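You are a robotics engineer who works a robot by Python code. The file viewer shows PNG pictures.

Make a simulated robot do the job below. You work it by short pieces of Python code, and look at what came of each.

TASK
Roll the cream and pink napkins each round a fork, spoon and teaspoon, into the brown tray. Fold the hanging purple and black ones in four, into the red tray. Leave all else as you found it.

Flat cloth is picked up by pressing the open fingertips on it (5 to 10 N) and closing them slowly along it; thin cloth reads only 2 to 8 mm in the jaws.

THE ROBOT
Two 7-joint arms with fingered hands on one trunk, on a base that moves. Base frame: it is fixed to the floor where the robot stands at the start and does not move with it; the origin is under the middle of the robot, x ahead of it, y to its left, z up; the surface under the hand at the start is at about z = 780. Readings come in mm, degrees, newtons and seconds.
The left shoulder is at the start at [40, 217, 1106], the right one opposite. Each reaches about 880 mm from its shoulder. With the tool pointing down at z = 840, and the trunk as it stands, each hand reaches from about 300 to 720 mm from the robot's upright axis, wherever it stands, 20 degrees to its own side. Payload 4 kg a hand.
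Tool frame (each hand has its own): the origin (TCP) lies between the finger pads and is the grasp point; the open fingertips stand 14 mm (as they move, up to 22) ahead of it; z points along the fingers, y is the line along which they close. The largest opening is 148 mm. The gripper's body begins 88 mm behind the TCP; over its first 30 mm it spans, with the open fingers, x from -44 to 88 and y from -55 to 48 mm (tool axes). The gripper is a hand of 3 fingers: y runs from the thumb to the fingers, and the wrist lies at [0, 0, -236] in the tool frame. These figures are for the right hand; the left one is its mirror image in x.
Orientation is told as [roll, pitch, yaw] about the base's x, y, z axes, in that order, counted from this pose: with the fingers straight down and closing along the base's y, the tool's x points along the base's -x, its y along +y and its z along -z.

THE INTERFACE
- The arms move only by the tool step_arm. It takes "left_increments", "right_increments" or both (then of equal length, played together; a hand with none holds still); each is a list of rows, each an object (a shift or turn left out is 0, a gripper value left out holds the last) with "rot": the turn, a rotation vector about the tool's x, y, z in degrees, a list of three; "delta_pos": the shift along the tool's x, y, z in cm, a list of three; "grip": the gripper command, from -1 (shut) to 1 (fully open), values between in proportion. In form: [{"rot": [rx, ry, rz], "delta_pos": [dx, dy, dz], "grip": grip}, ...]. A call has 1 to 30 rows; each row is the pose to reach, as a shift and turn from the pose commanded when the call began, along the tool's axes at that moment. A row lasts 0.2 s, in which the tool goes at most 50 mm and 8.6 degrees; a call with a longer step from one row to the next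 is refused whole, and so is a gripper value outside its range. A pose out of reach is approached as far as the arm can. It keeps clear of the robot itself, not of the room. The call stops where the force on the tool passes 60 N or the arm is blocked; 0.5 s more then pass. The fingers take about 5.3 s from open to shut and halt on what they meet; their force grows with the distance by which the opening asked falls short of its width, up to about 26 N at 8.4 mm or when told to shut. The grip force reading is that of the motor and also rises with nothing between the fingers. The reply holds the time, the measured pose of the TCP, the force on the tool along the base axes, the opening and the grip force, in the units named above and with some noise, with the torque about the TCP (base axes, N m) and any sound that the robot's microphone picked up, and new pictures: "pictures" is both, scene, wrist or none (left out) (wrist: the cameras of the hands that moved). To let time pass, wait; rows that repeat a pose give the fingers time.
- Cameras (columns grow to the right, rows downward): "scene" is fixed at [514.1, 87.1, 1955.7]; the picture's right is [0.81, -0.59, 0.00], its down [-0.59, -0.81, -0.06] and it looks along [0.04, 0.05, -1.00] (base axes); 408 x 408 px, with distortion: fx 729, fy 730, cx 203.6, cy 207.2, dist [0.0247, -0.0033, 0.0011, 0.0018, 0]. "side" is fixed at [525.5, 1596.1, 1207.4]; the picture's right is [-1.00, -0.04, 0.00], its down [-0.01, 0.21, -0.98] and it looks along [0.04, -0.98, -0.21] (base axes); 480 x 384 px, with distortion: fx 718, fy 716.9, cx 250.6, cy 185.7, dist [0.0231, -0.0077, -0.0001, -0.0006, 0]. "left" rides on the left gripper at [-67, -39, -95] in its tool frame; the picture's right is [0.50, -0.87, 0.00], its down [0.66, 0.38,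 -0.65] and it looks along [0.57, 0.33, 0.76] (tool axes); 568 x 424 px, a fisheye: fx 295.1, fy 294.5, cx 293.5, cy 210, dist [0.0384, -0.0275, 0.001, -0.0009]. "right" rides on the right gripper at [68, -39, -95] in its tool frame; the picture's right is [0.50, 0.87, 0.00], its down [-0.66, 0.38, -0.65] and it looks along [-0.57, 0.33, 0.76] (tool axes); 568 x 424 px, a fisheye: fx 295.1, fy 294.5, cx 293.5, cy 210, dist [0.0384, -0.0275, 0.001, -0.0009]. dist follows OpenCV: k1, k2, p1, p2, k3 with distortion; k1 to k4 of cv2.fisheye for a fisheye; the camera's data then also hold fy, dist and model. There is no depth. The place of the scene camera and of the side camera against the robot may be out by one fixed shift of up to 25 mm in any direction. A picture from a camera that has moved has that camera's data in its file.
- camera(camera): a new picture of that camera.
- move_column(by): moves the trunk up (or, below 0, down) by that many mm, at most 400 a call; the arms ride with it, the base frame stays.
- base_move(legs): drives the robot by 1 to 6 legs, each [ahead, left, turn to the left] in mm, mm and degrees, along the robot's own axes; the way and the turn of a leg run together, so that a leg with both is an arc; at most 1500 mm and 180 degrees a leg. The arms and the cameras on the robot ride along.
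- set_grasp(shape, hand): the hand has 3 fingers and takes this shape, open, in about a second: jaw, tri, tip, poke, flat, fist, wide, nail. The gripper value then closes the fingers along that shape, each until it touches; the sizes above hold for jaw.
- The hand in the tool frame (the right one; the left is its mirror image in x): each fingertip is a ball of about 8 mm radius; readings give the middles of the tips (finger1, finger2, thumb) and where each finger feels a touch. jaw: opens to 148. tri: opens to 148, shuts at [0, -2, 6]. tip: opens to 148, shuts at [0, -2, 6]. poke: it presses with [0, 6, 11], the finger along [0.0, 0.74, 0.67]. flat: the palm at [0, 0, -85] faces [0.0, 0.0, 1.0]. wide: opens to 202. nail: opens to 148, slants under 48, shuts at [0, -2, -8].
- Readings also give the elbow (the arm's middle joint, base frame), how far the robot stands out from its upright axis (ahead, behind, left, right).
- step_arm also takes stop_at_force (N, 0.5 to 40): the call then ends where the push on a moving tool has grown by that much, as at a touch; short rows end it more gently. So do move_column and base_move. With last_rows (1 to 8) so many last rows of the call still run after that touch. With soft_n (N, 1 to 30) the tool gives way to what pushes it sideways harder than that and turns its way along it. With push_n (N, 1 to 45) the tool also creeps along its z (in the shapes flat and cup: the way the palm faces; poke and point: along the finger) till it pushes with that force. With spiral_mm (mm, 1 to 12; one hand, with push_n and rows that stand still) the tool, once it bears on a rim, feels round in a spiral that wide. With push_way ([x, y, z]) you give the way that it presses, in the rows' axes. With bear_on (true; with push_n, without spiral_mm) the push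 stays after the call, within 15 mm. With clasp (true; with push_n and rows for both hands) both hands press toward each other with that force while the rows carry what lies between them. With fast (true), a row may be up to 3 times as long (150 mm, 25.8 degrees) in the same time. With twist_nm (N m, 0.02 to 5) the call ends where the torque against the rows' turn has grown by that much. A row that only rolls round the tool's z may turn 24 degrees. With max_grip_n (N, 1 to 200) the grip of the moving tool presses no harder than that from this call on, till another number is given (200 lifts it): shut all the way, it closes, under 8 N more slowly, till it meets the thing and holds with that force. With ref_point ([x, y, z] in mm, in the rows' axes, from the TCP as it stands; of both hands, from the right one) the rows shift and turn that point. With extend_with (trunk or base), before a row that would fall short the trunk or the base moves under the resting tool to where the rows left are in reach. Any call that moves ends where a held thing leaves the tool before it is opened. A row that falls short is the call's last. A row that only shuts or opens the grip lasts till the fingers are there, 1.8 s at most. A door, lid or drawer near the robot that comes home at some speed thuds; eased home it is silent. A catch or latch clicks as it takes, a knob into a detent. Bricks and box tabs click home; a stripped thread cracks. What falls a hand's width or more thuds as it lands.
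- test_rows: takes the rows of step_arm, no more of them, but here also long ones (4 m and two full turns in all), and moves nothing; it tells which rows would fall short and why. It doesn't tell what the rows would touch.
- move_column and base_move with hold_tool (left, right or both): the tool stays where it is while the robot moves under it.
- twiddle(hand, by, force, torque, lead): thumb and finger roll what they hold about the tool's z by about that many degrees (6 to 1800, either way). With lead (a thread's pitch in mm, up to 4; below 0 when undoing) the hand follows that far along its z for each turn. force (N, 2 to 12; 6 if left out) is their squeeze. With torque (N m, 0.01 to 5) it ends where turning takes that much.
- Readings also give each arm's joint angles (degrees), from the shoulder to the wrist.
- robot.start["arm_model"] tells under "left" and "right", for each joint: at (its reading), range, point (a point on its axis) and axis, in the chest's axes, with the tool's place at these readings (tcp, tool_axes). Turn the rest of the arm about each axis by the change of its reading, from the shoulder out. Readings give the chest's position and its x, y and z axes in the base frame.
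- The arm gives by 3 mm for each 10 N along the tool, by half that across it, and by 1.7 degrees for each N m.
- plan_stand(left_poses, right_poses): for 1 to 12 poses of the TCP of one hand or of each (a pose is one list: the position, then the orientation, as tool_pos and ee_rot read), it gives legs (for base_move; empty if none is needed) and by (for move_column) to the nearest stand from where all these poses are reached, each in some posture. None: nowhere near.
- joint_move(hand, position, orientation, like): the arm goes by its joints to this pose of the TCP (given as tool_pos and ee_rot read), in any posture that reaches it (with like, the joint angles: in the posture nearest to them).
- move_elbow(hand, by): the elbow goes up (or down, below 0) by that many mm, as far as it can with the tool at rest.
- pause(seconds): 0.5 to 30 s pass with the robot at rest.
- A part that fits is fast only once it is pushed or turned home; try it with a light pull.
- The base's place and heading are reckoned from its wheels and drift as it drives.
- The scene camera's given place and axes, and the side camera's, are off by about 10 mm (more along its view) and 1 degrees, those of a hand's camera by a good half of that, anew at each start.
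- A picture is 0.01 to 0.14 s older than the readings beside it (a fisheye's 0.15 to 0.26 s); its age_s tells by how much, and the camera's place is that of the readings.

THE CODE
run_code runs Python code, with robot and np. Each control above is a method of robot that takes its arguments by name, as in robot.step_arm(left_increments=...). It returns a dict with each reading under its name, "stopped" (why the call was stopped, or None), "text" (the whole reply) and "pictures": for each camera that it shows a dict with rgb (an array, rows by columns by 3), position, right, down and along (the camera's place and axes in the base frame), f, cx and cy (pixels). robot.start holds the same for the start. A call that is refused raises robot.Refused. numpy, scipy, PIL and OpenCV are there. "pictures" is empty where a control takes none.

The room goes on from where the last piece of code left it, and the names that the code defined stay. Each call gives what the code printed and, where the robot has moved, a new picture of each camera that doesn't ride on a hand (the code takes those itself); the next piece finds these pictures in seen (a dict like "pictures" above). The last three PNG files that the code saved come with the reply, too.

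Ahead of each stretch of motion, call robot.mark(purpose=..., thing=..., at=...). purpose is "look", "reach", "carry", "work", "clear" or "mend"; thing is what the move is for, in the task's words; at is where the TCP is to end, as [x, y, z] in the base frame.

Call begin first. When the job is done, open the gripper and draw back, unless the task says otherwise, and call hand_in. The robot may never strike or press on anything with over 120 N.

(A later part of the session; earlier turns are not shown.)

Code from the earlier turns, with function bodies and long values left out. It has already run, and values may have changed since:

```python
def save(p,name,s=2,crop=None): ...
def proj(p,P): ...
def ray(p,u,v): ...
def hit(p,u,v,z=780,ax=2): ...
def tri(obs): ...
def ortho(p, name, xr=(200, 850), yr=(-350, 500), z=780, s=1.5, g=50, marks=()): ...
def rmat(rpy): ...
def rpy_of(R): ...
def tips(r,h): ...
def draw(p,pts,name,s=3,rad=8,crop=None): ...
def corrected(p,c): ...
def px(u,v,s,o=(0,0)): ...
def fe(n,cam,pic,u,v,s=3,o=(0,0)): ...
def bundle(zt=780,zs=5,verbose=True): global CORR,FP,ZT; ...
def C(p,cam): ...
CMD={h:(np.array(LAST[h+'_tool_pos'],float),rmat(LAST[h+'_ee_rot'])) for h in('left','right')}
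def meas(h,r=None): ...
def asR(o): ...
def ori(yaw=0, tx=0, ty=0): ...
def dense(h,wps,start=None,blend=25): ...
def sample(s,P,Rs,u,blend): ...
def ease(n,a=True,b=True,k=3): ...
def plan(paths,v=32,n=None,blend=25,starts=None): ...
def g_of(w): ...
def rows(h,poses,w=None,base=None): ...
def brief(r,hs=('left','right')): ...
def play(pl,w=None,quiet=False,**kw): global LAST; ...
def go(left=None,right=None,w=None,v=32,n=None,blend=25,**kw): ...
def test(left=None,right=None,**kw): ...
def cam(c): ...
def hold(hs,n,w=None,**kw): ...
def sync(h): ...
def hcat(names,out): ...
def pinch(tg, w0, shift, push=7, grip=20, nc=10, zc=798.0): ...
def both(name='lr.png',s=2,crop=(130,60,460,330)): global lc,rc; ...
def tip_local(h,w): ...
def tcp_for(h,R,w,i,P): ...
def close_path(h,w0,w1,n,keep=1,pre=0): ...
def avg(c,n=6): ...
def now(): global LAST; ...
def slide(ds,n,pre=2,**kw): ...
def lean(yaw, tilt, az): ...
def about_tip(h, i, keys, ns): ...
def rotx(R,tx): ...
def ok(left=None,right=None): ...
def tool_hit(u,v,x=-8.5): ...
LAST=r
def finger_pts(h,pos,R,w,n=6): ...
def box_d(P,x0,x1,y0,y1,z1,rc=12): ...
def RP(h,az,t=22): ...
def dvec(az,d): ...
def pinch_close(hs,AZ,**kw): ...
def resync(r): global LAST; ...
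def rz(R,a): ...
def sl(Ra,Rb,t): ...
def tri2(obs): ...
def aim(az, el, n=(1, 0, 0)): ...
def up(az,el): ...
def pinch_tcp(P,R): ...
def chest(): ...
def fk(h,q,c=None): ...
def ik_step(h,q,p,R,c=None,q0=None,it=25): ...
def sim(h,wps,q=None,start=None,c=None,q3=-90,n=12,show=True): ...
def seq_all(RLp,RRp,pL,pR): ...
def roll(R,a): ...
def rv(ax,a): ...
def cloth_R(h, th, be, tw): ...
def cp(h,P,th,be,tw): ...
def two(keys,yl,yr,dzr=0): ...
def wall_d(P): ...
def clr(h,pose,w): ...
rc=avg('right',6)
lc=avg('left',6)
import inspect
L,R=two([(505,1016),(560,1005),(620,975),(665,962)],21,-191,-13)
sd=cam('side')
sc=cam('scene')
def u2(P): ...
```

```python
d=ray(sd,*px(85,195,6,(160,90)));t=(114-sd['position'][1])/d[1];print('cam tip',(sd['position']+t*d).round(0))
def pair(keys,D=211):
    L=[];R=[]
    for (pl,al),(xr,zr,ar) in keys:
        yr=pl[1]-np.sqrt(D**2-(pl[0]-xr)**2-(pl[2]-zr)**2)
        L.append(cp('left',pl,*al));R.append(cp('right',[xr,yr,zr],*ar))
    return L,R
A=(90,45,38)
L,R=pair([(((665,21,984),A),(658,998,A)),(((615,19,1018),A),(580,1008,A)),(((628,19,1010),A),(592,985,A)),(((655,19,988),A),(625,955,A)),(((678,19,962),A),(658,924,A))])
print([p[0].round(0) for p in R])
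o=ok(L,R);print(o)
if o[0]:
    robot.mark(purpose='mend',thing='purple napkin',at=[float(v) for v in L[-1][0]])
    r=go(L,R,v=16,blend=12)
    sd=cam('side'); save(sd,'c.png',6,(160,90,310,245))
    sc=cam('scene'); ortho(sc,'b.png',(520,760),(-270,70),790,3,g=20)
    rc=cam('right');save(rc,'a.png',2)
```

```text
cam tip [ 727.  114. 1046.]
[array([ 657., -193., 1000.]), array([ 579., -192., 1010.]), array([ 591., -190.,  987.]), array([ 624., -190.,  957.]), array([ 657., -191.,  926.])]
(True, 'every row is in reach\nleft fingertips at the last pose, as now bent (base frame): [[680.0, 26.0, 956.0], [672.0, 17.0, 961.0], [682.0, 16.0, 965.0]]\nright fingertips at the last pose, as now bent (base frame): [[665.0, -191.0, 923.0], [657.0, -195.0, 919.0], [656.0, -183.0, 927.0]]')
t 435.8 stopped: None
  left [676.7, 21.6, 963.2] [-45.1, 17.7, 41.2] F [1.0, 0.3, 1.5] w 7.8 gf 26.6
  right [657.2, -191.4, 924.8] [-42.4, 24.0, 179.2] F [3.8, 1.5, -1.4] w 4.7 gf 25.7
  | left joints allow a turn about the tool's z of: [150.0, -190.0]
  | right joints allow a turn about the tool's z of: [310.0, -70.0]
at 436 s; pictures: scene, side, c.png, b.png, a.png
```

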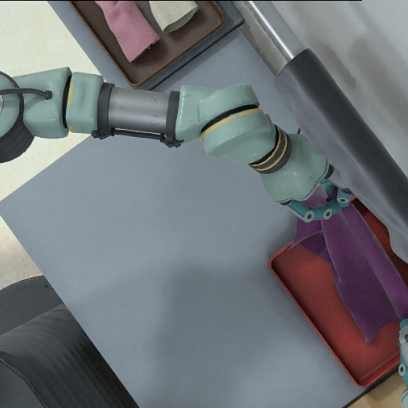

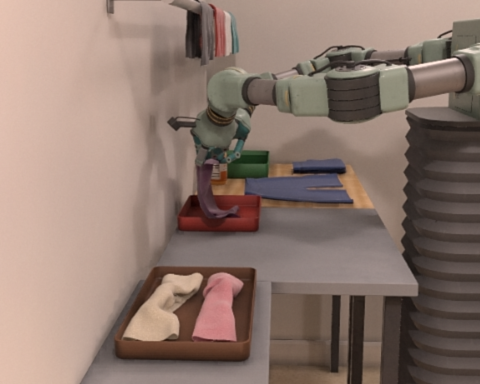

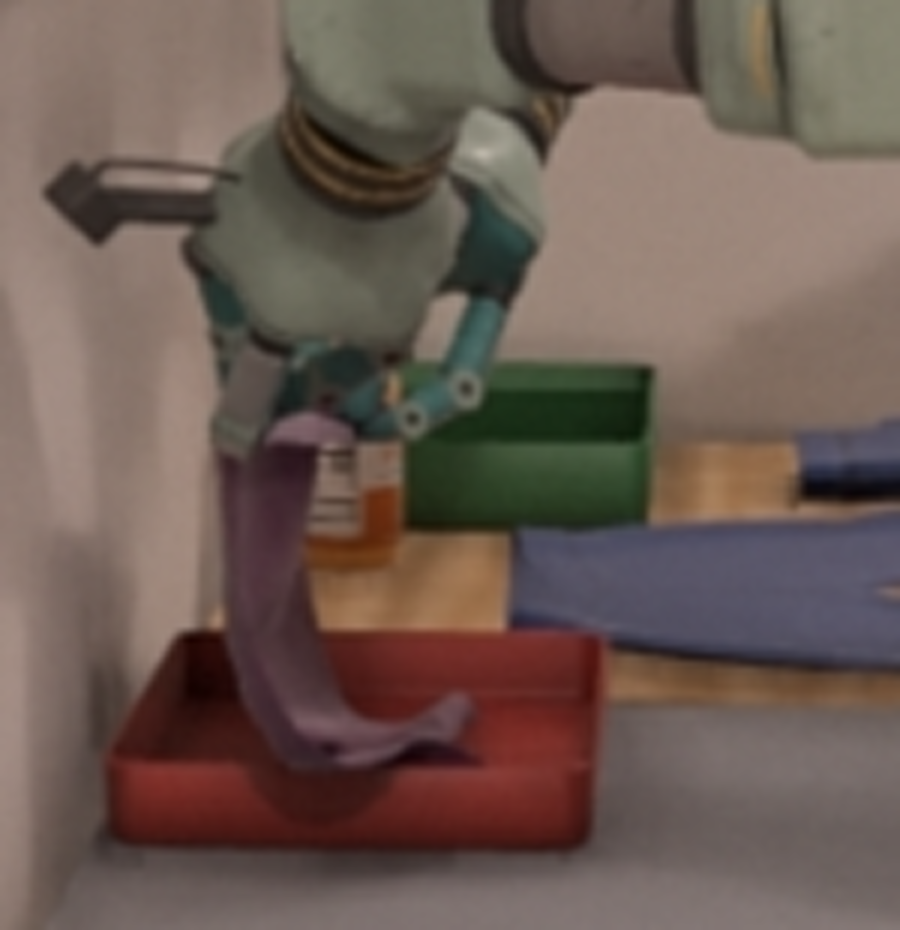

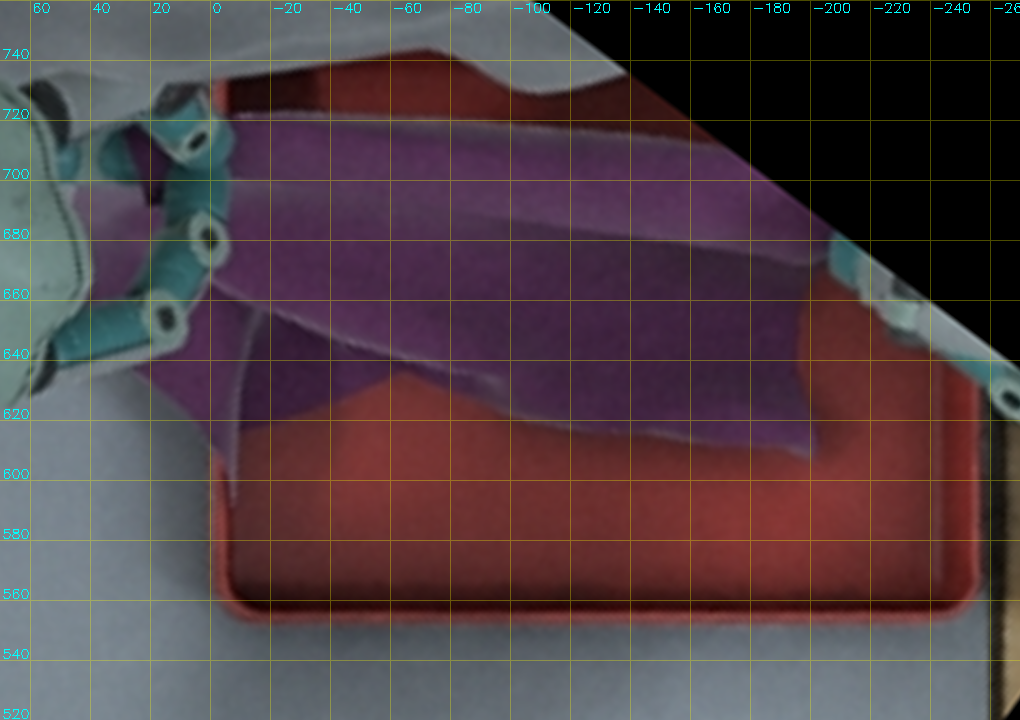

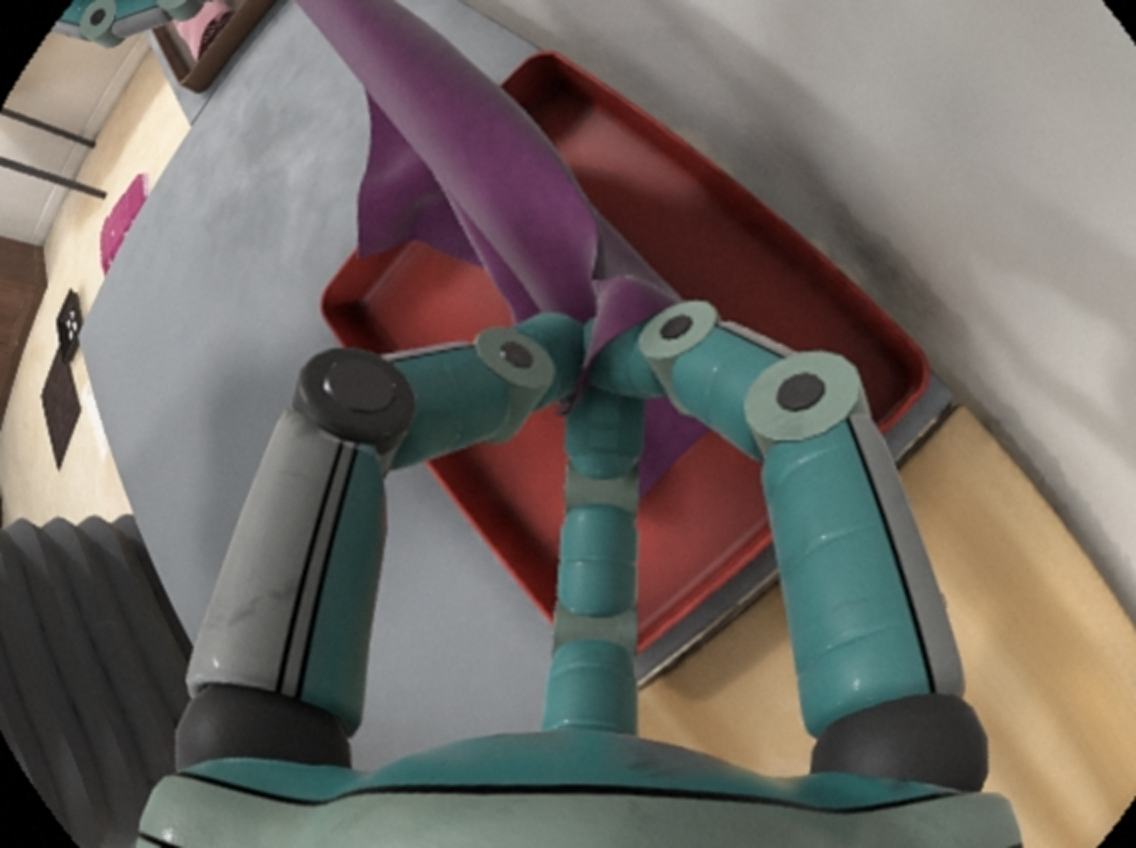

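```python
L,R=pair([(((665,22,1020),A),(658,1000,A)),(((610,25,1058),A),(608,1045,A)),(((530,27,1056),A),(528,1043,A)),(((503,27,1026),A),(501,1011,A))])
o=ok(L,R);print(o)
if o[0]:
    robot.mark(purpose='mend',thing='purple napkin',at=[float(v) for v in L[-1][0]])
    r=go(L,R,v=24)
    sd=cam('side'); save(sd,'c.png',5,(160,70,330,245))
    both()
for a in [(90,45,38),(90,50,38),(90,55,38),(90,45,30),(90,40,38),(90,45,45),(80,45,38),(100,45,38)]:
    p,Rm=cp('left',[0,0,0],*a);print(a,(p+Rm@[-67,-39,-95]).round(0),(p+Rm@[0,0,-236]).round(0))
```

```text
(True, 'every row is in reach\nleft fingertips at the last pose, as now bent (base frame): [[505.0, 35.0, 1020.0], [497.0, 26.0, 1025.0], [507.0, 25.0, 1029.0]]\nright fingertips at the last pose, as now bent (base frame): [[507.0, -186.0, 1010.0], [500.0, -190.0, 1005.0], [500.0, -178.0, 1013.0]]')
t 439.5 stopped: None
  left [501.6, 30.3, 1027.2] [-45.1, 17.7, 41.3] F [1.7, 0.3, 1.7] w 7.8 gf 26.0
  right [500.3, -186.5, 1012.4] [-42.3, 24.0, 179.2] F [3.6, 1.0, -1.6] w 4.7 gf 25.7
  | left joints allow a turn about the tool's z of: [290.0, -200.0]
  | right joints allow a turn about the tool's z of: [270.0, -100.0]
(90, 45, 38) [41. 94. 72.] [-75. 161. 160.]
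(90, 50, 38) [41. 87. 80.] [-75. 147. 174.]
(90, 55, 38) [41. 80. 87.] [-75. 131. 186.]
(90, 45, 30) [57. 89. 67.] [-42. 167. 166.]
(90, 40, 38) [ 41. 100.  63.] [-75. 175. 146.]
(90, 45, 45) [27. 97. 75.] [-102.  154.  153.]
(80, 45, 38) [28. 94. 78.] [-101.  161.  145.]
(100, 45, 38) [53. 94. 63.] [-46. 161. 171.]
at 440 s; pictures: scene, side, c.png, lr.png
```

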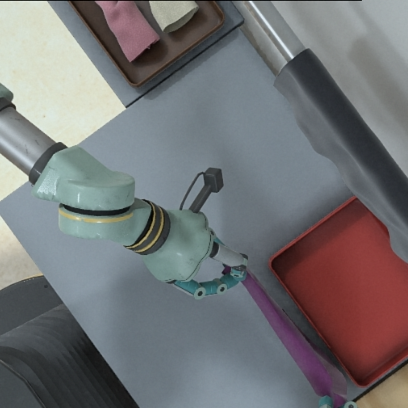

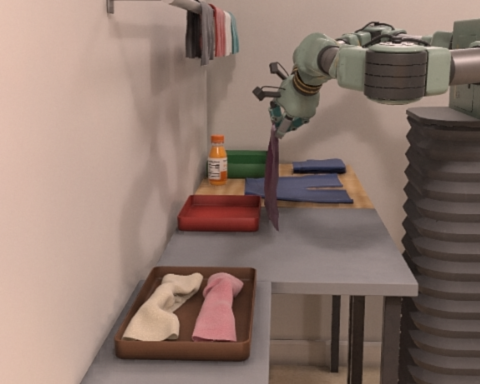

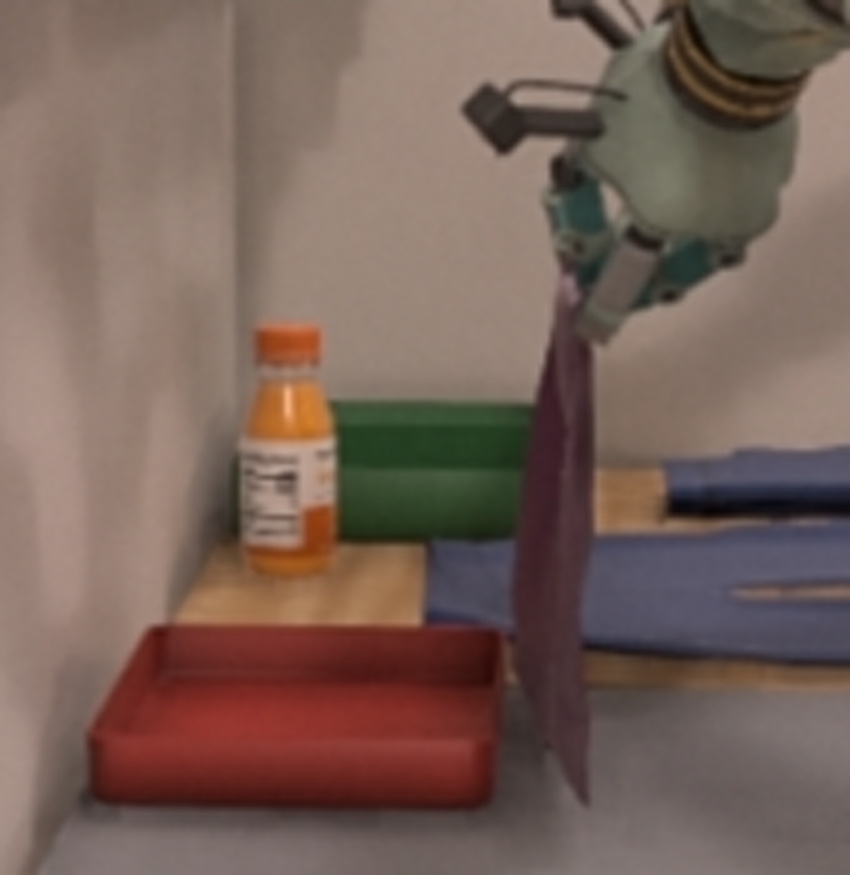

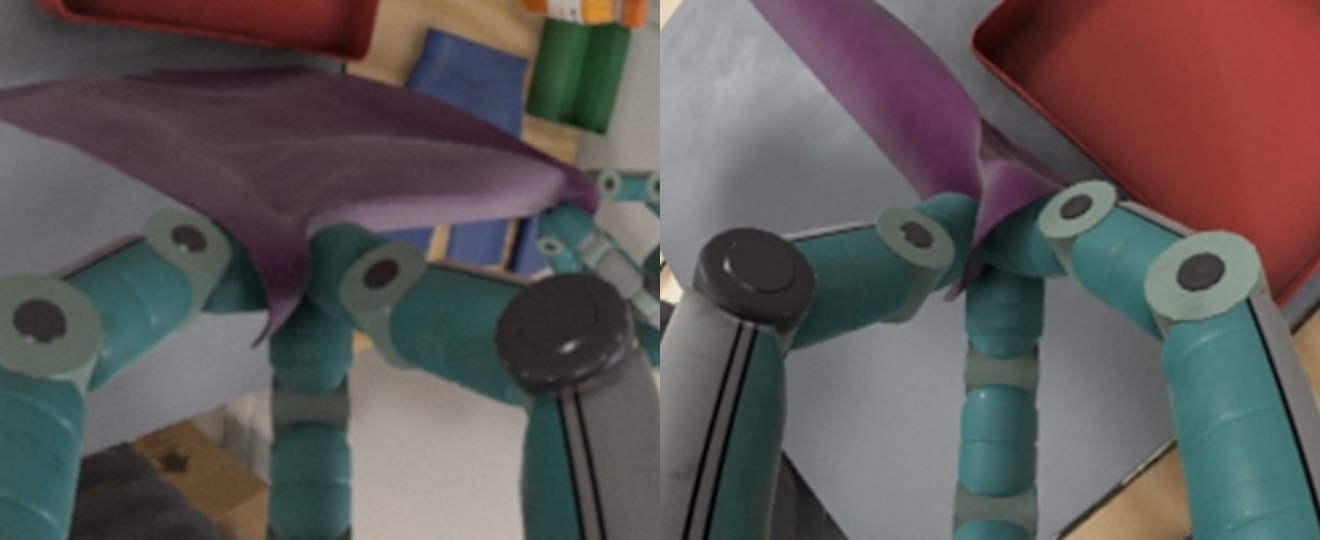

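```python
B=(90,45,43)
L,R=pair([(((522,27,1018),A),(520,1003,A)),(((566,27,993),A),(565,976,A)),(((611,27,967),A),(610,943,A)),(((656,27,950),B),(655,918,A)),(((694,27,944),B),(692,906,A))])
o=ok(L,R);print(o)
if o[0]:
    robot.mark(purpose='work',thing='purple napkin',at=[float(v) for v in L[-1][0]])
    r=go(L,R,v=18)
    sd=cam('side'); save(sd,'c.png',6,(160,90,310,245))
    sc=cam('scene'); ortho(sc,'b.png',(520,760),(-270,70),790,3,g=20)
    rc=cam('right');save(rc,'a.png',2)
```

```text
(True, 'every row is in reach\nleft fingertips at the last pose, as now bent (base frame): [[696.0, 34.0, 938.0], [688.0, 25.0, 943.0], [698.0, 24.0, 947.0]]\nright fingertips at the last pose, as now bent (base frame): [[699.0, -184.0, 906.0], [691.0, -188.0, 901.0], [691.0, -176.0, 909.0]]')
t 444.0 stopped: None
  left [692.0, 29.6, 944.8] [-47.6, 15.5, 44.0] F [0.7, 0.3, 1.7] w 7.8 gf 26.0
  right [691.8, -184.0, 907.3] [-42.4, 24.0, 179.2] F [2.8, 1.8, -1.3] w 4.7 gf 26.0
  | left joints allow a turn about the tool's z of: [150.0, -190.0]
  | right joints allow a turn about the tool's z of: [310.0, -60.0]
at 445 s; pictures: scene, side, c.png, b.png, a.png
```

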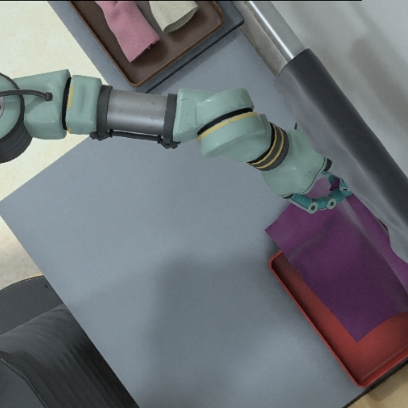

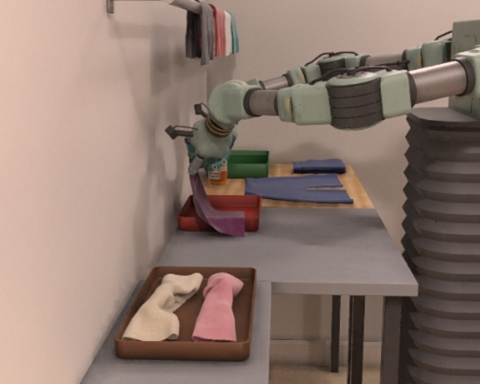

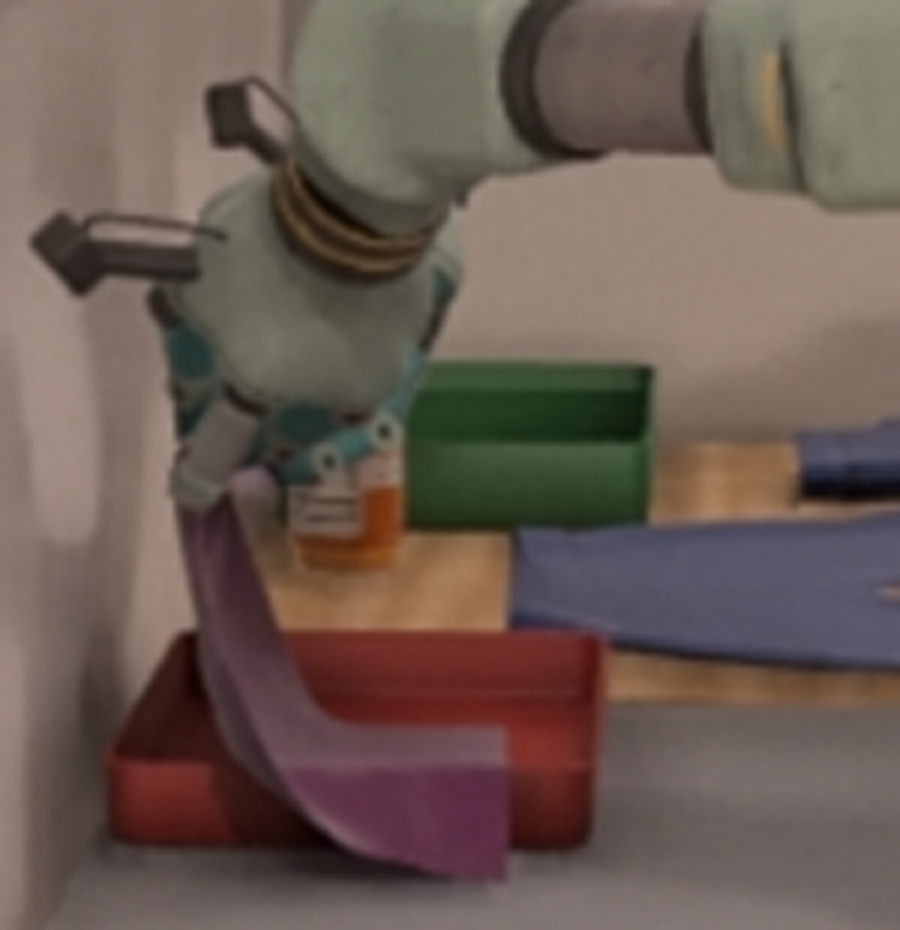

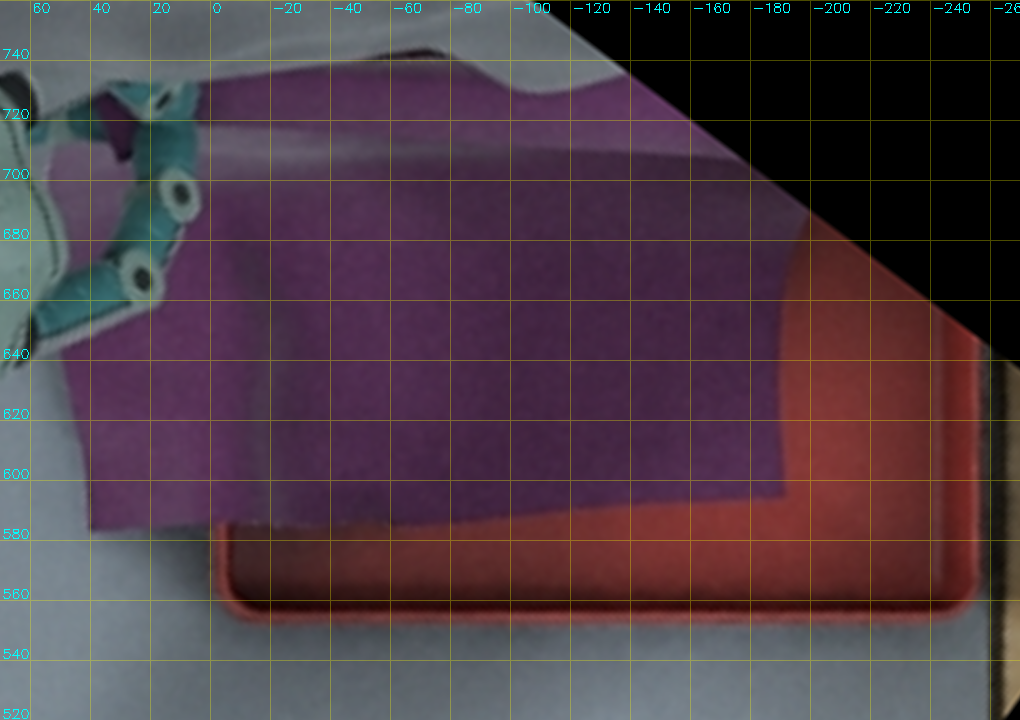

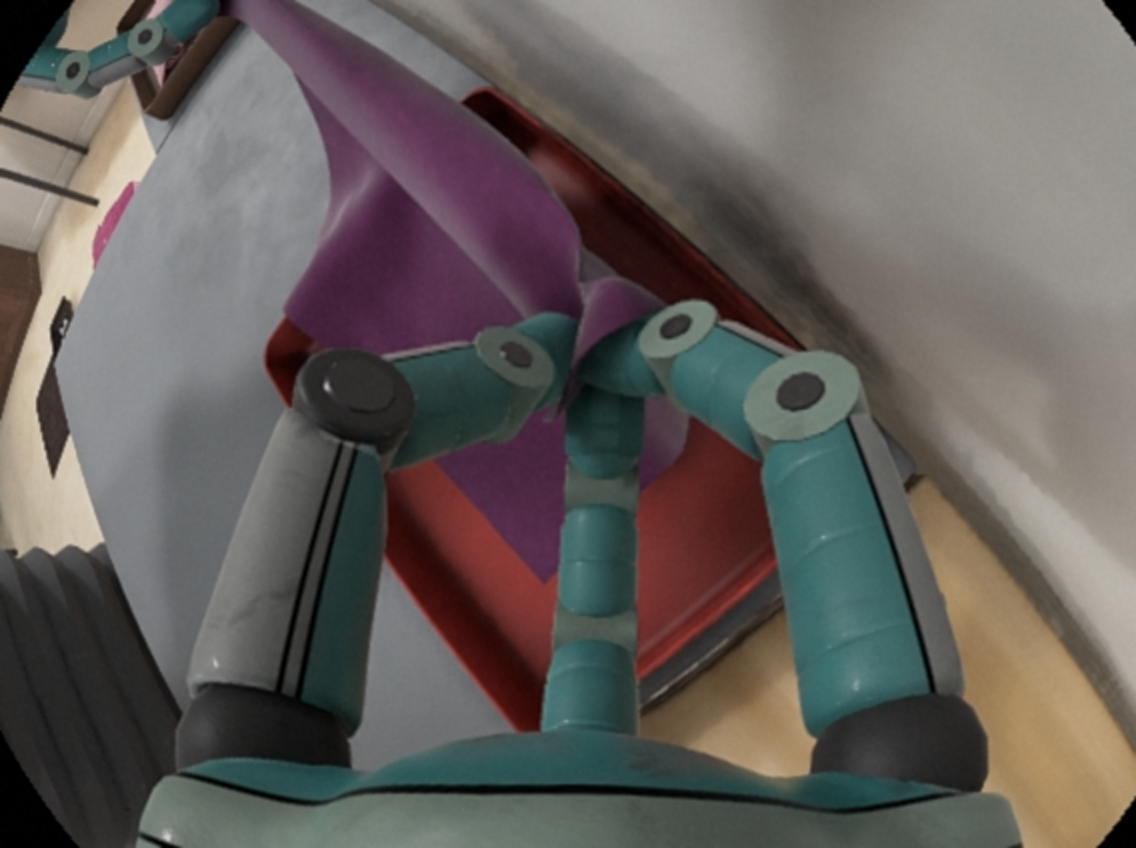

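```python
KL=[((700,27,924),(90,45,44)),((669,28,902),(90,48,38)),((636,29,874),(90,54,30)),((609,30,846),(90,60,24))]
KR=[((707,-180,889),(90,45,38)),((675,-178,868),(90,50,36)),((645,-177,843),(90,60,28)),((625,-176,820),(90,68,20))]
L=[cp('left',p,*a) for p,a in KL];R=[cp('right',p,*a) for p,a in KR]
print([round(np.linalg.norm(np.array(a[0])-b[0])) for a,b in zip(KL,KR)])
print([clr('left',p,6) for p in L],[clr('right',p,6) for p in R])
print(clr('right',cp('right',(612,-175,808),90,68,20),24),clr('left',cp('left',(597,30,828),90,60,24),24))
o=ok(L,R);print(o)
if o[0]:
    robot.mark(purpose='work',thing='purple napkin',at=[float(v) for v in L[-1][0]])
    r=go(L,R,v=16,blend=15)
    sd=cam('side'); save(sd,'c.png',6,(160,110,310,245))
    sc=cam('scene'); ortho(sc,'b.png',(520,760),(-270,70),800,3,g=20)
    both()
```

```text
[210, 209, 209, 208]
[(95.5, 906.5), (75.3, 884.6), (51.0, 857.0), (28.6, 829.6)] [(62.9, 870.6), (51.3, 850.1), (39.9, 826.7), (30.5, 805.4)]
(19.3, 791.0) (14.1, 807.5)
(True, 'every row is in reach\nleft fingertips at the last pose, as now bent (base frame): [[611.0, 38.0, 841.0], [603.0, 29.0, 846.0], [613.0, 26.0, 847.0]]\nright fingertips at the last pose, as now bent (base frame): [[632.0, -178.0, 818.0], [625.0, -185.0, 818.0], [624.0, -171.0, 821.0]]')
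t 448.7 stopped: None
  left [607.8, 32.4, 847.9] [-25.7, 16.8, 38.5] F [0.8, 0.6, 1.0] w 7.8 gf 25.8
  right [625.6, -178.9, 822.7] [-21.1, 6.0, -165.1] F [1.4, 0.3, -0.1] w 4.7 gf 25.8
  | left joints allow a turn about the tool's z of: [140.0, -200.0]
  | right joints allow a turn about the tool's z of: [290.0, -60.0]
at 449 s; pictures: scene, side, c.png, b.png, lr.png
```

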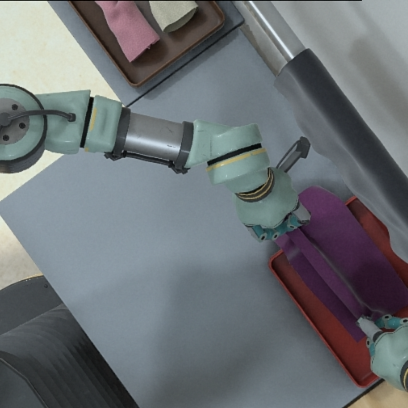

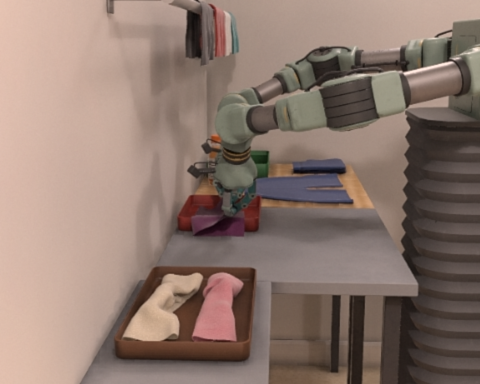

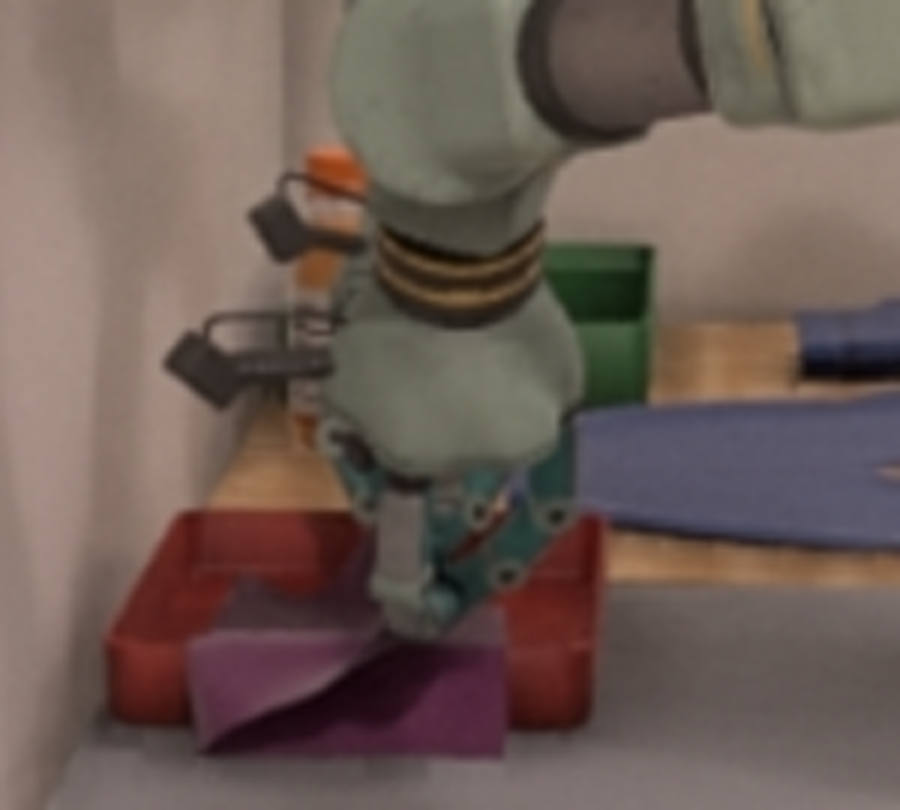

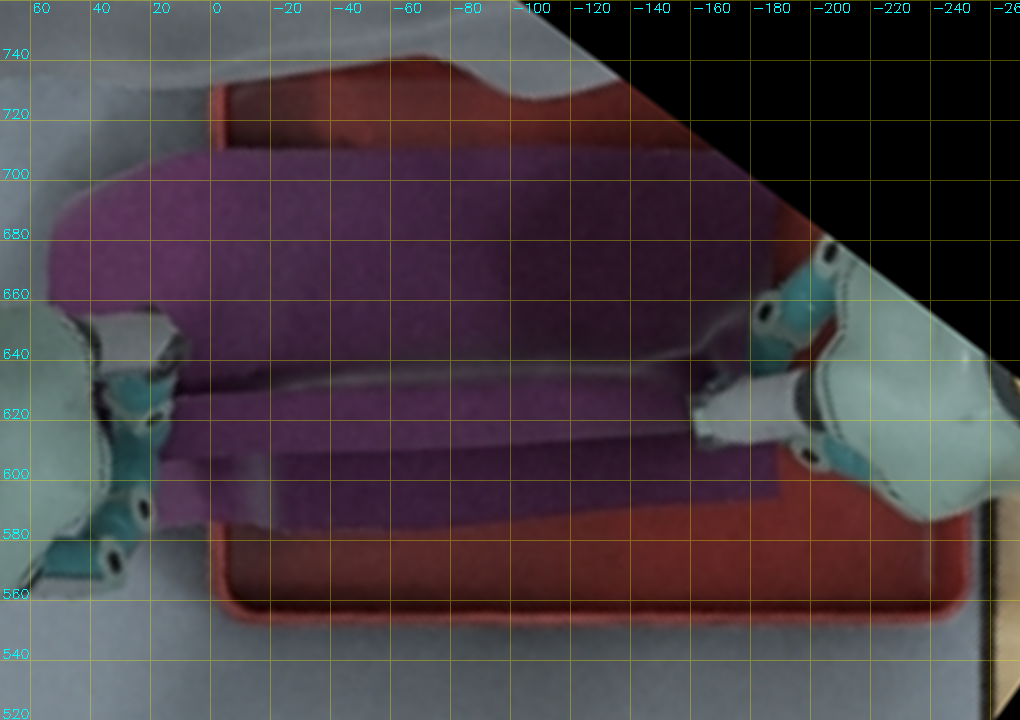

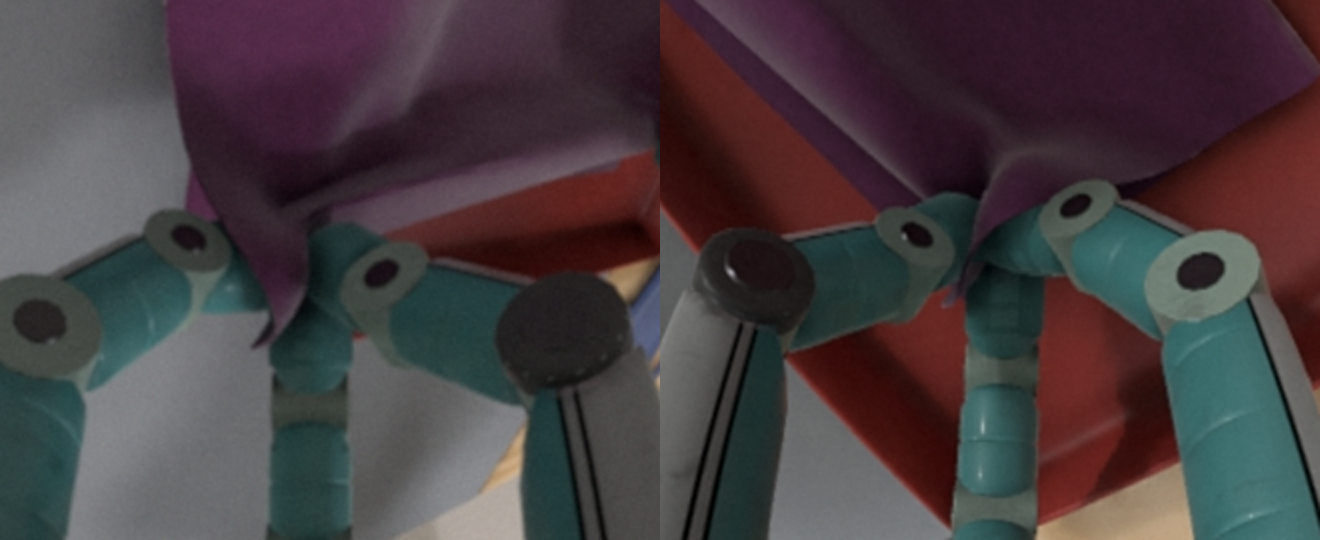

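```python
L=[cp('left',(598,30,836),90,60,24)];R=[cp('right',(613,-174,803),90,68,20)]
print(clr('left',L[0],8),clr('right',R[0],5))
robot.mark(purpose='work',thing='purple napkin',at=[float(v) for v in R[-1][0]])
r=go(L,R,v=12)
r=slide({'right':[0,0,-10]},7,pre=0,stop_at_force=3)
print(tips(LAST,'right'))
r=robot.pause(seconds=0.5);print(r['right_ft_force'],r['right_tool_pos'])
sc=cam('scene'); ortho(sc,'b.png',(520,760),(-270,70),800,3,g=20)
both()
```

```text
(21.0, 819.1) (20.6, 788.6)
t 450.3 stopped: None
  left [597.3, 32.5, 837.6] [-25.7, 16.8, 38.5] F [1.0, 0.2, 1.2] w 7.8 gf 26.4
  right [613.1, -176.9, 805.6] [-21.1, 6.0, -165.1] F [1.9, 0.0, 0.2] w 4.7 gf 26.2
  | left joints allow a turn about the tool's z of: [140.0, -200.0]
  | right joints allow a turn about the tool's z of: [290.0, -60.0]
t 451.9 stopped: stopped in row 6 (right hand): the force on the tool changed by as much as was asked; the commanded pose now lies on the row's line, as far along as the tool got
  right [613.7, -176.6, 802.3] [-21.1, 5.9, -165.1] F [2.0, -0.1, -0.2] w 4.7 gf 25.9
  | right joints allow a turn about the tool's z of: [290.0, -60.0]
  | stopped in row 6 (right hand): the force on the tool changed by as much as was asked; the commanded pose now lies on the row's line, as far along as the tool got
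[[ 620.85750345 -175.90178478  798.80963613]
 [ 613.33620678 -182.42003048  797.80835222]
 [ 612.27915279 -168.49133764  800.27495976]]
[1.9, 0.1, -0.1] [613.8, -176.7, 802.6]
at 452 s; pictures: scene, side, b.png, lr.png
```

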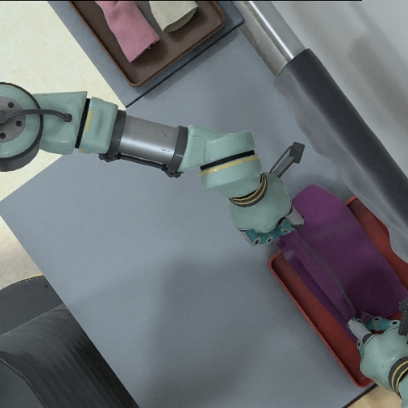

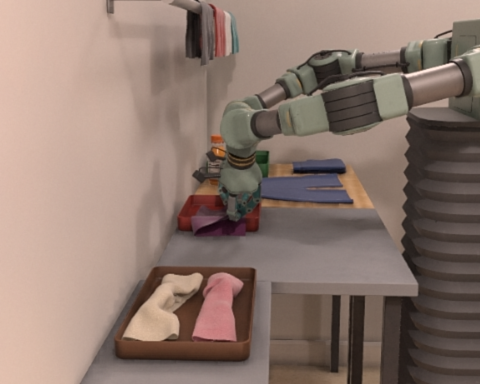

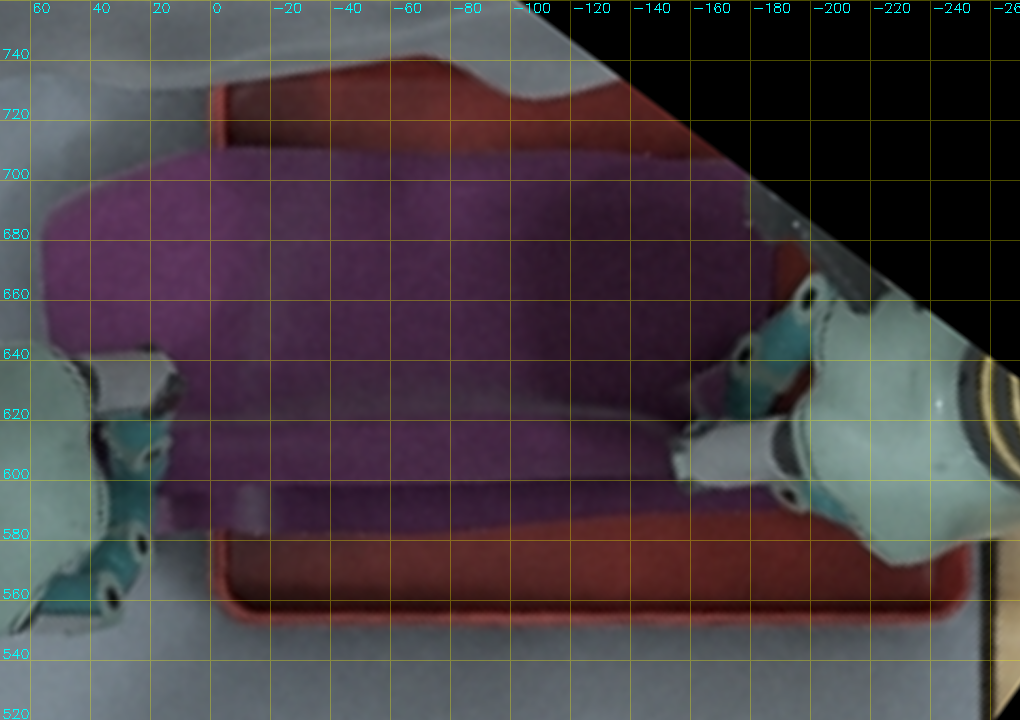

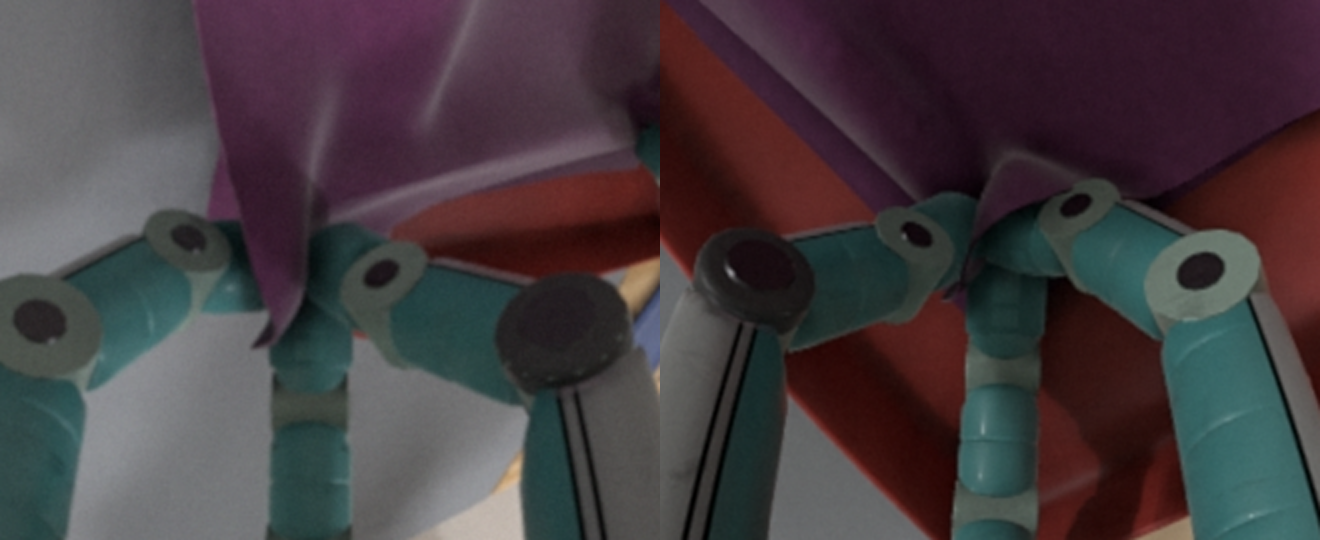

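```python
pr,Rr=CMD['right'];pl_,Rl=CMD['left']
L=[(pl_+[0,-1,0],Rl),(pl_+[-1,-26,0],Rl)];R=[(pr+[0,-1,-1.8],Rr),(pr+[0,-26,-1.8],Rr)]
print(clr('left',L[-1],8),clr('right',R[-1],24))
robot.mark(purpose='work',thing='purple napkin',at=[float(v) for v in R[-1][0]])
n=7
r=play({'left':[L[0]]+[(L[0][0]+(L[1][0]-L[0][0])*(i+1)/n,Rl) for i in range(n)],'right':[R[0]]+[(R[0][0]+(R[1][0]-R[0][0])*(i+1)/n,Rr) for i in range(n)]})
sc=cam('scene'); ortho(sc,'b.png',(520,760),(-270,70),800,3,g=20)
sd=cam('side'); save(sd,'c.png',7,(160,150,290,245))
both()
```

```text
(7.4, 819.1) (-4.7, 780.7)
t 454.5 stopped: None
  left [595.6, 6.6, 837.5] [-25.7, 16.8, 38.5] F [0.8, 0.7, 1.4] w 7.8 gf 25.9
  right [613.9, -202.6, 801.1] [-21.1, 6.0, -165.1] F [1.3, 1.0, 2.1] w 4.7 gf 26.2
  | left joints allow a turn about the tool's z of: [150.0, -200.0]
  | right joints allow a turn about the tool's z of: [290.0, -60.0]
at 455 s; pictures: scene, side, b.png, c.png, lr.png
```

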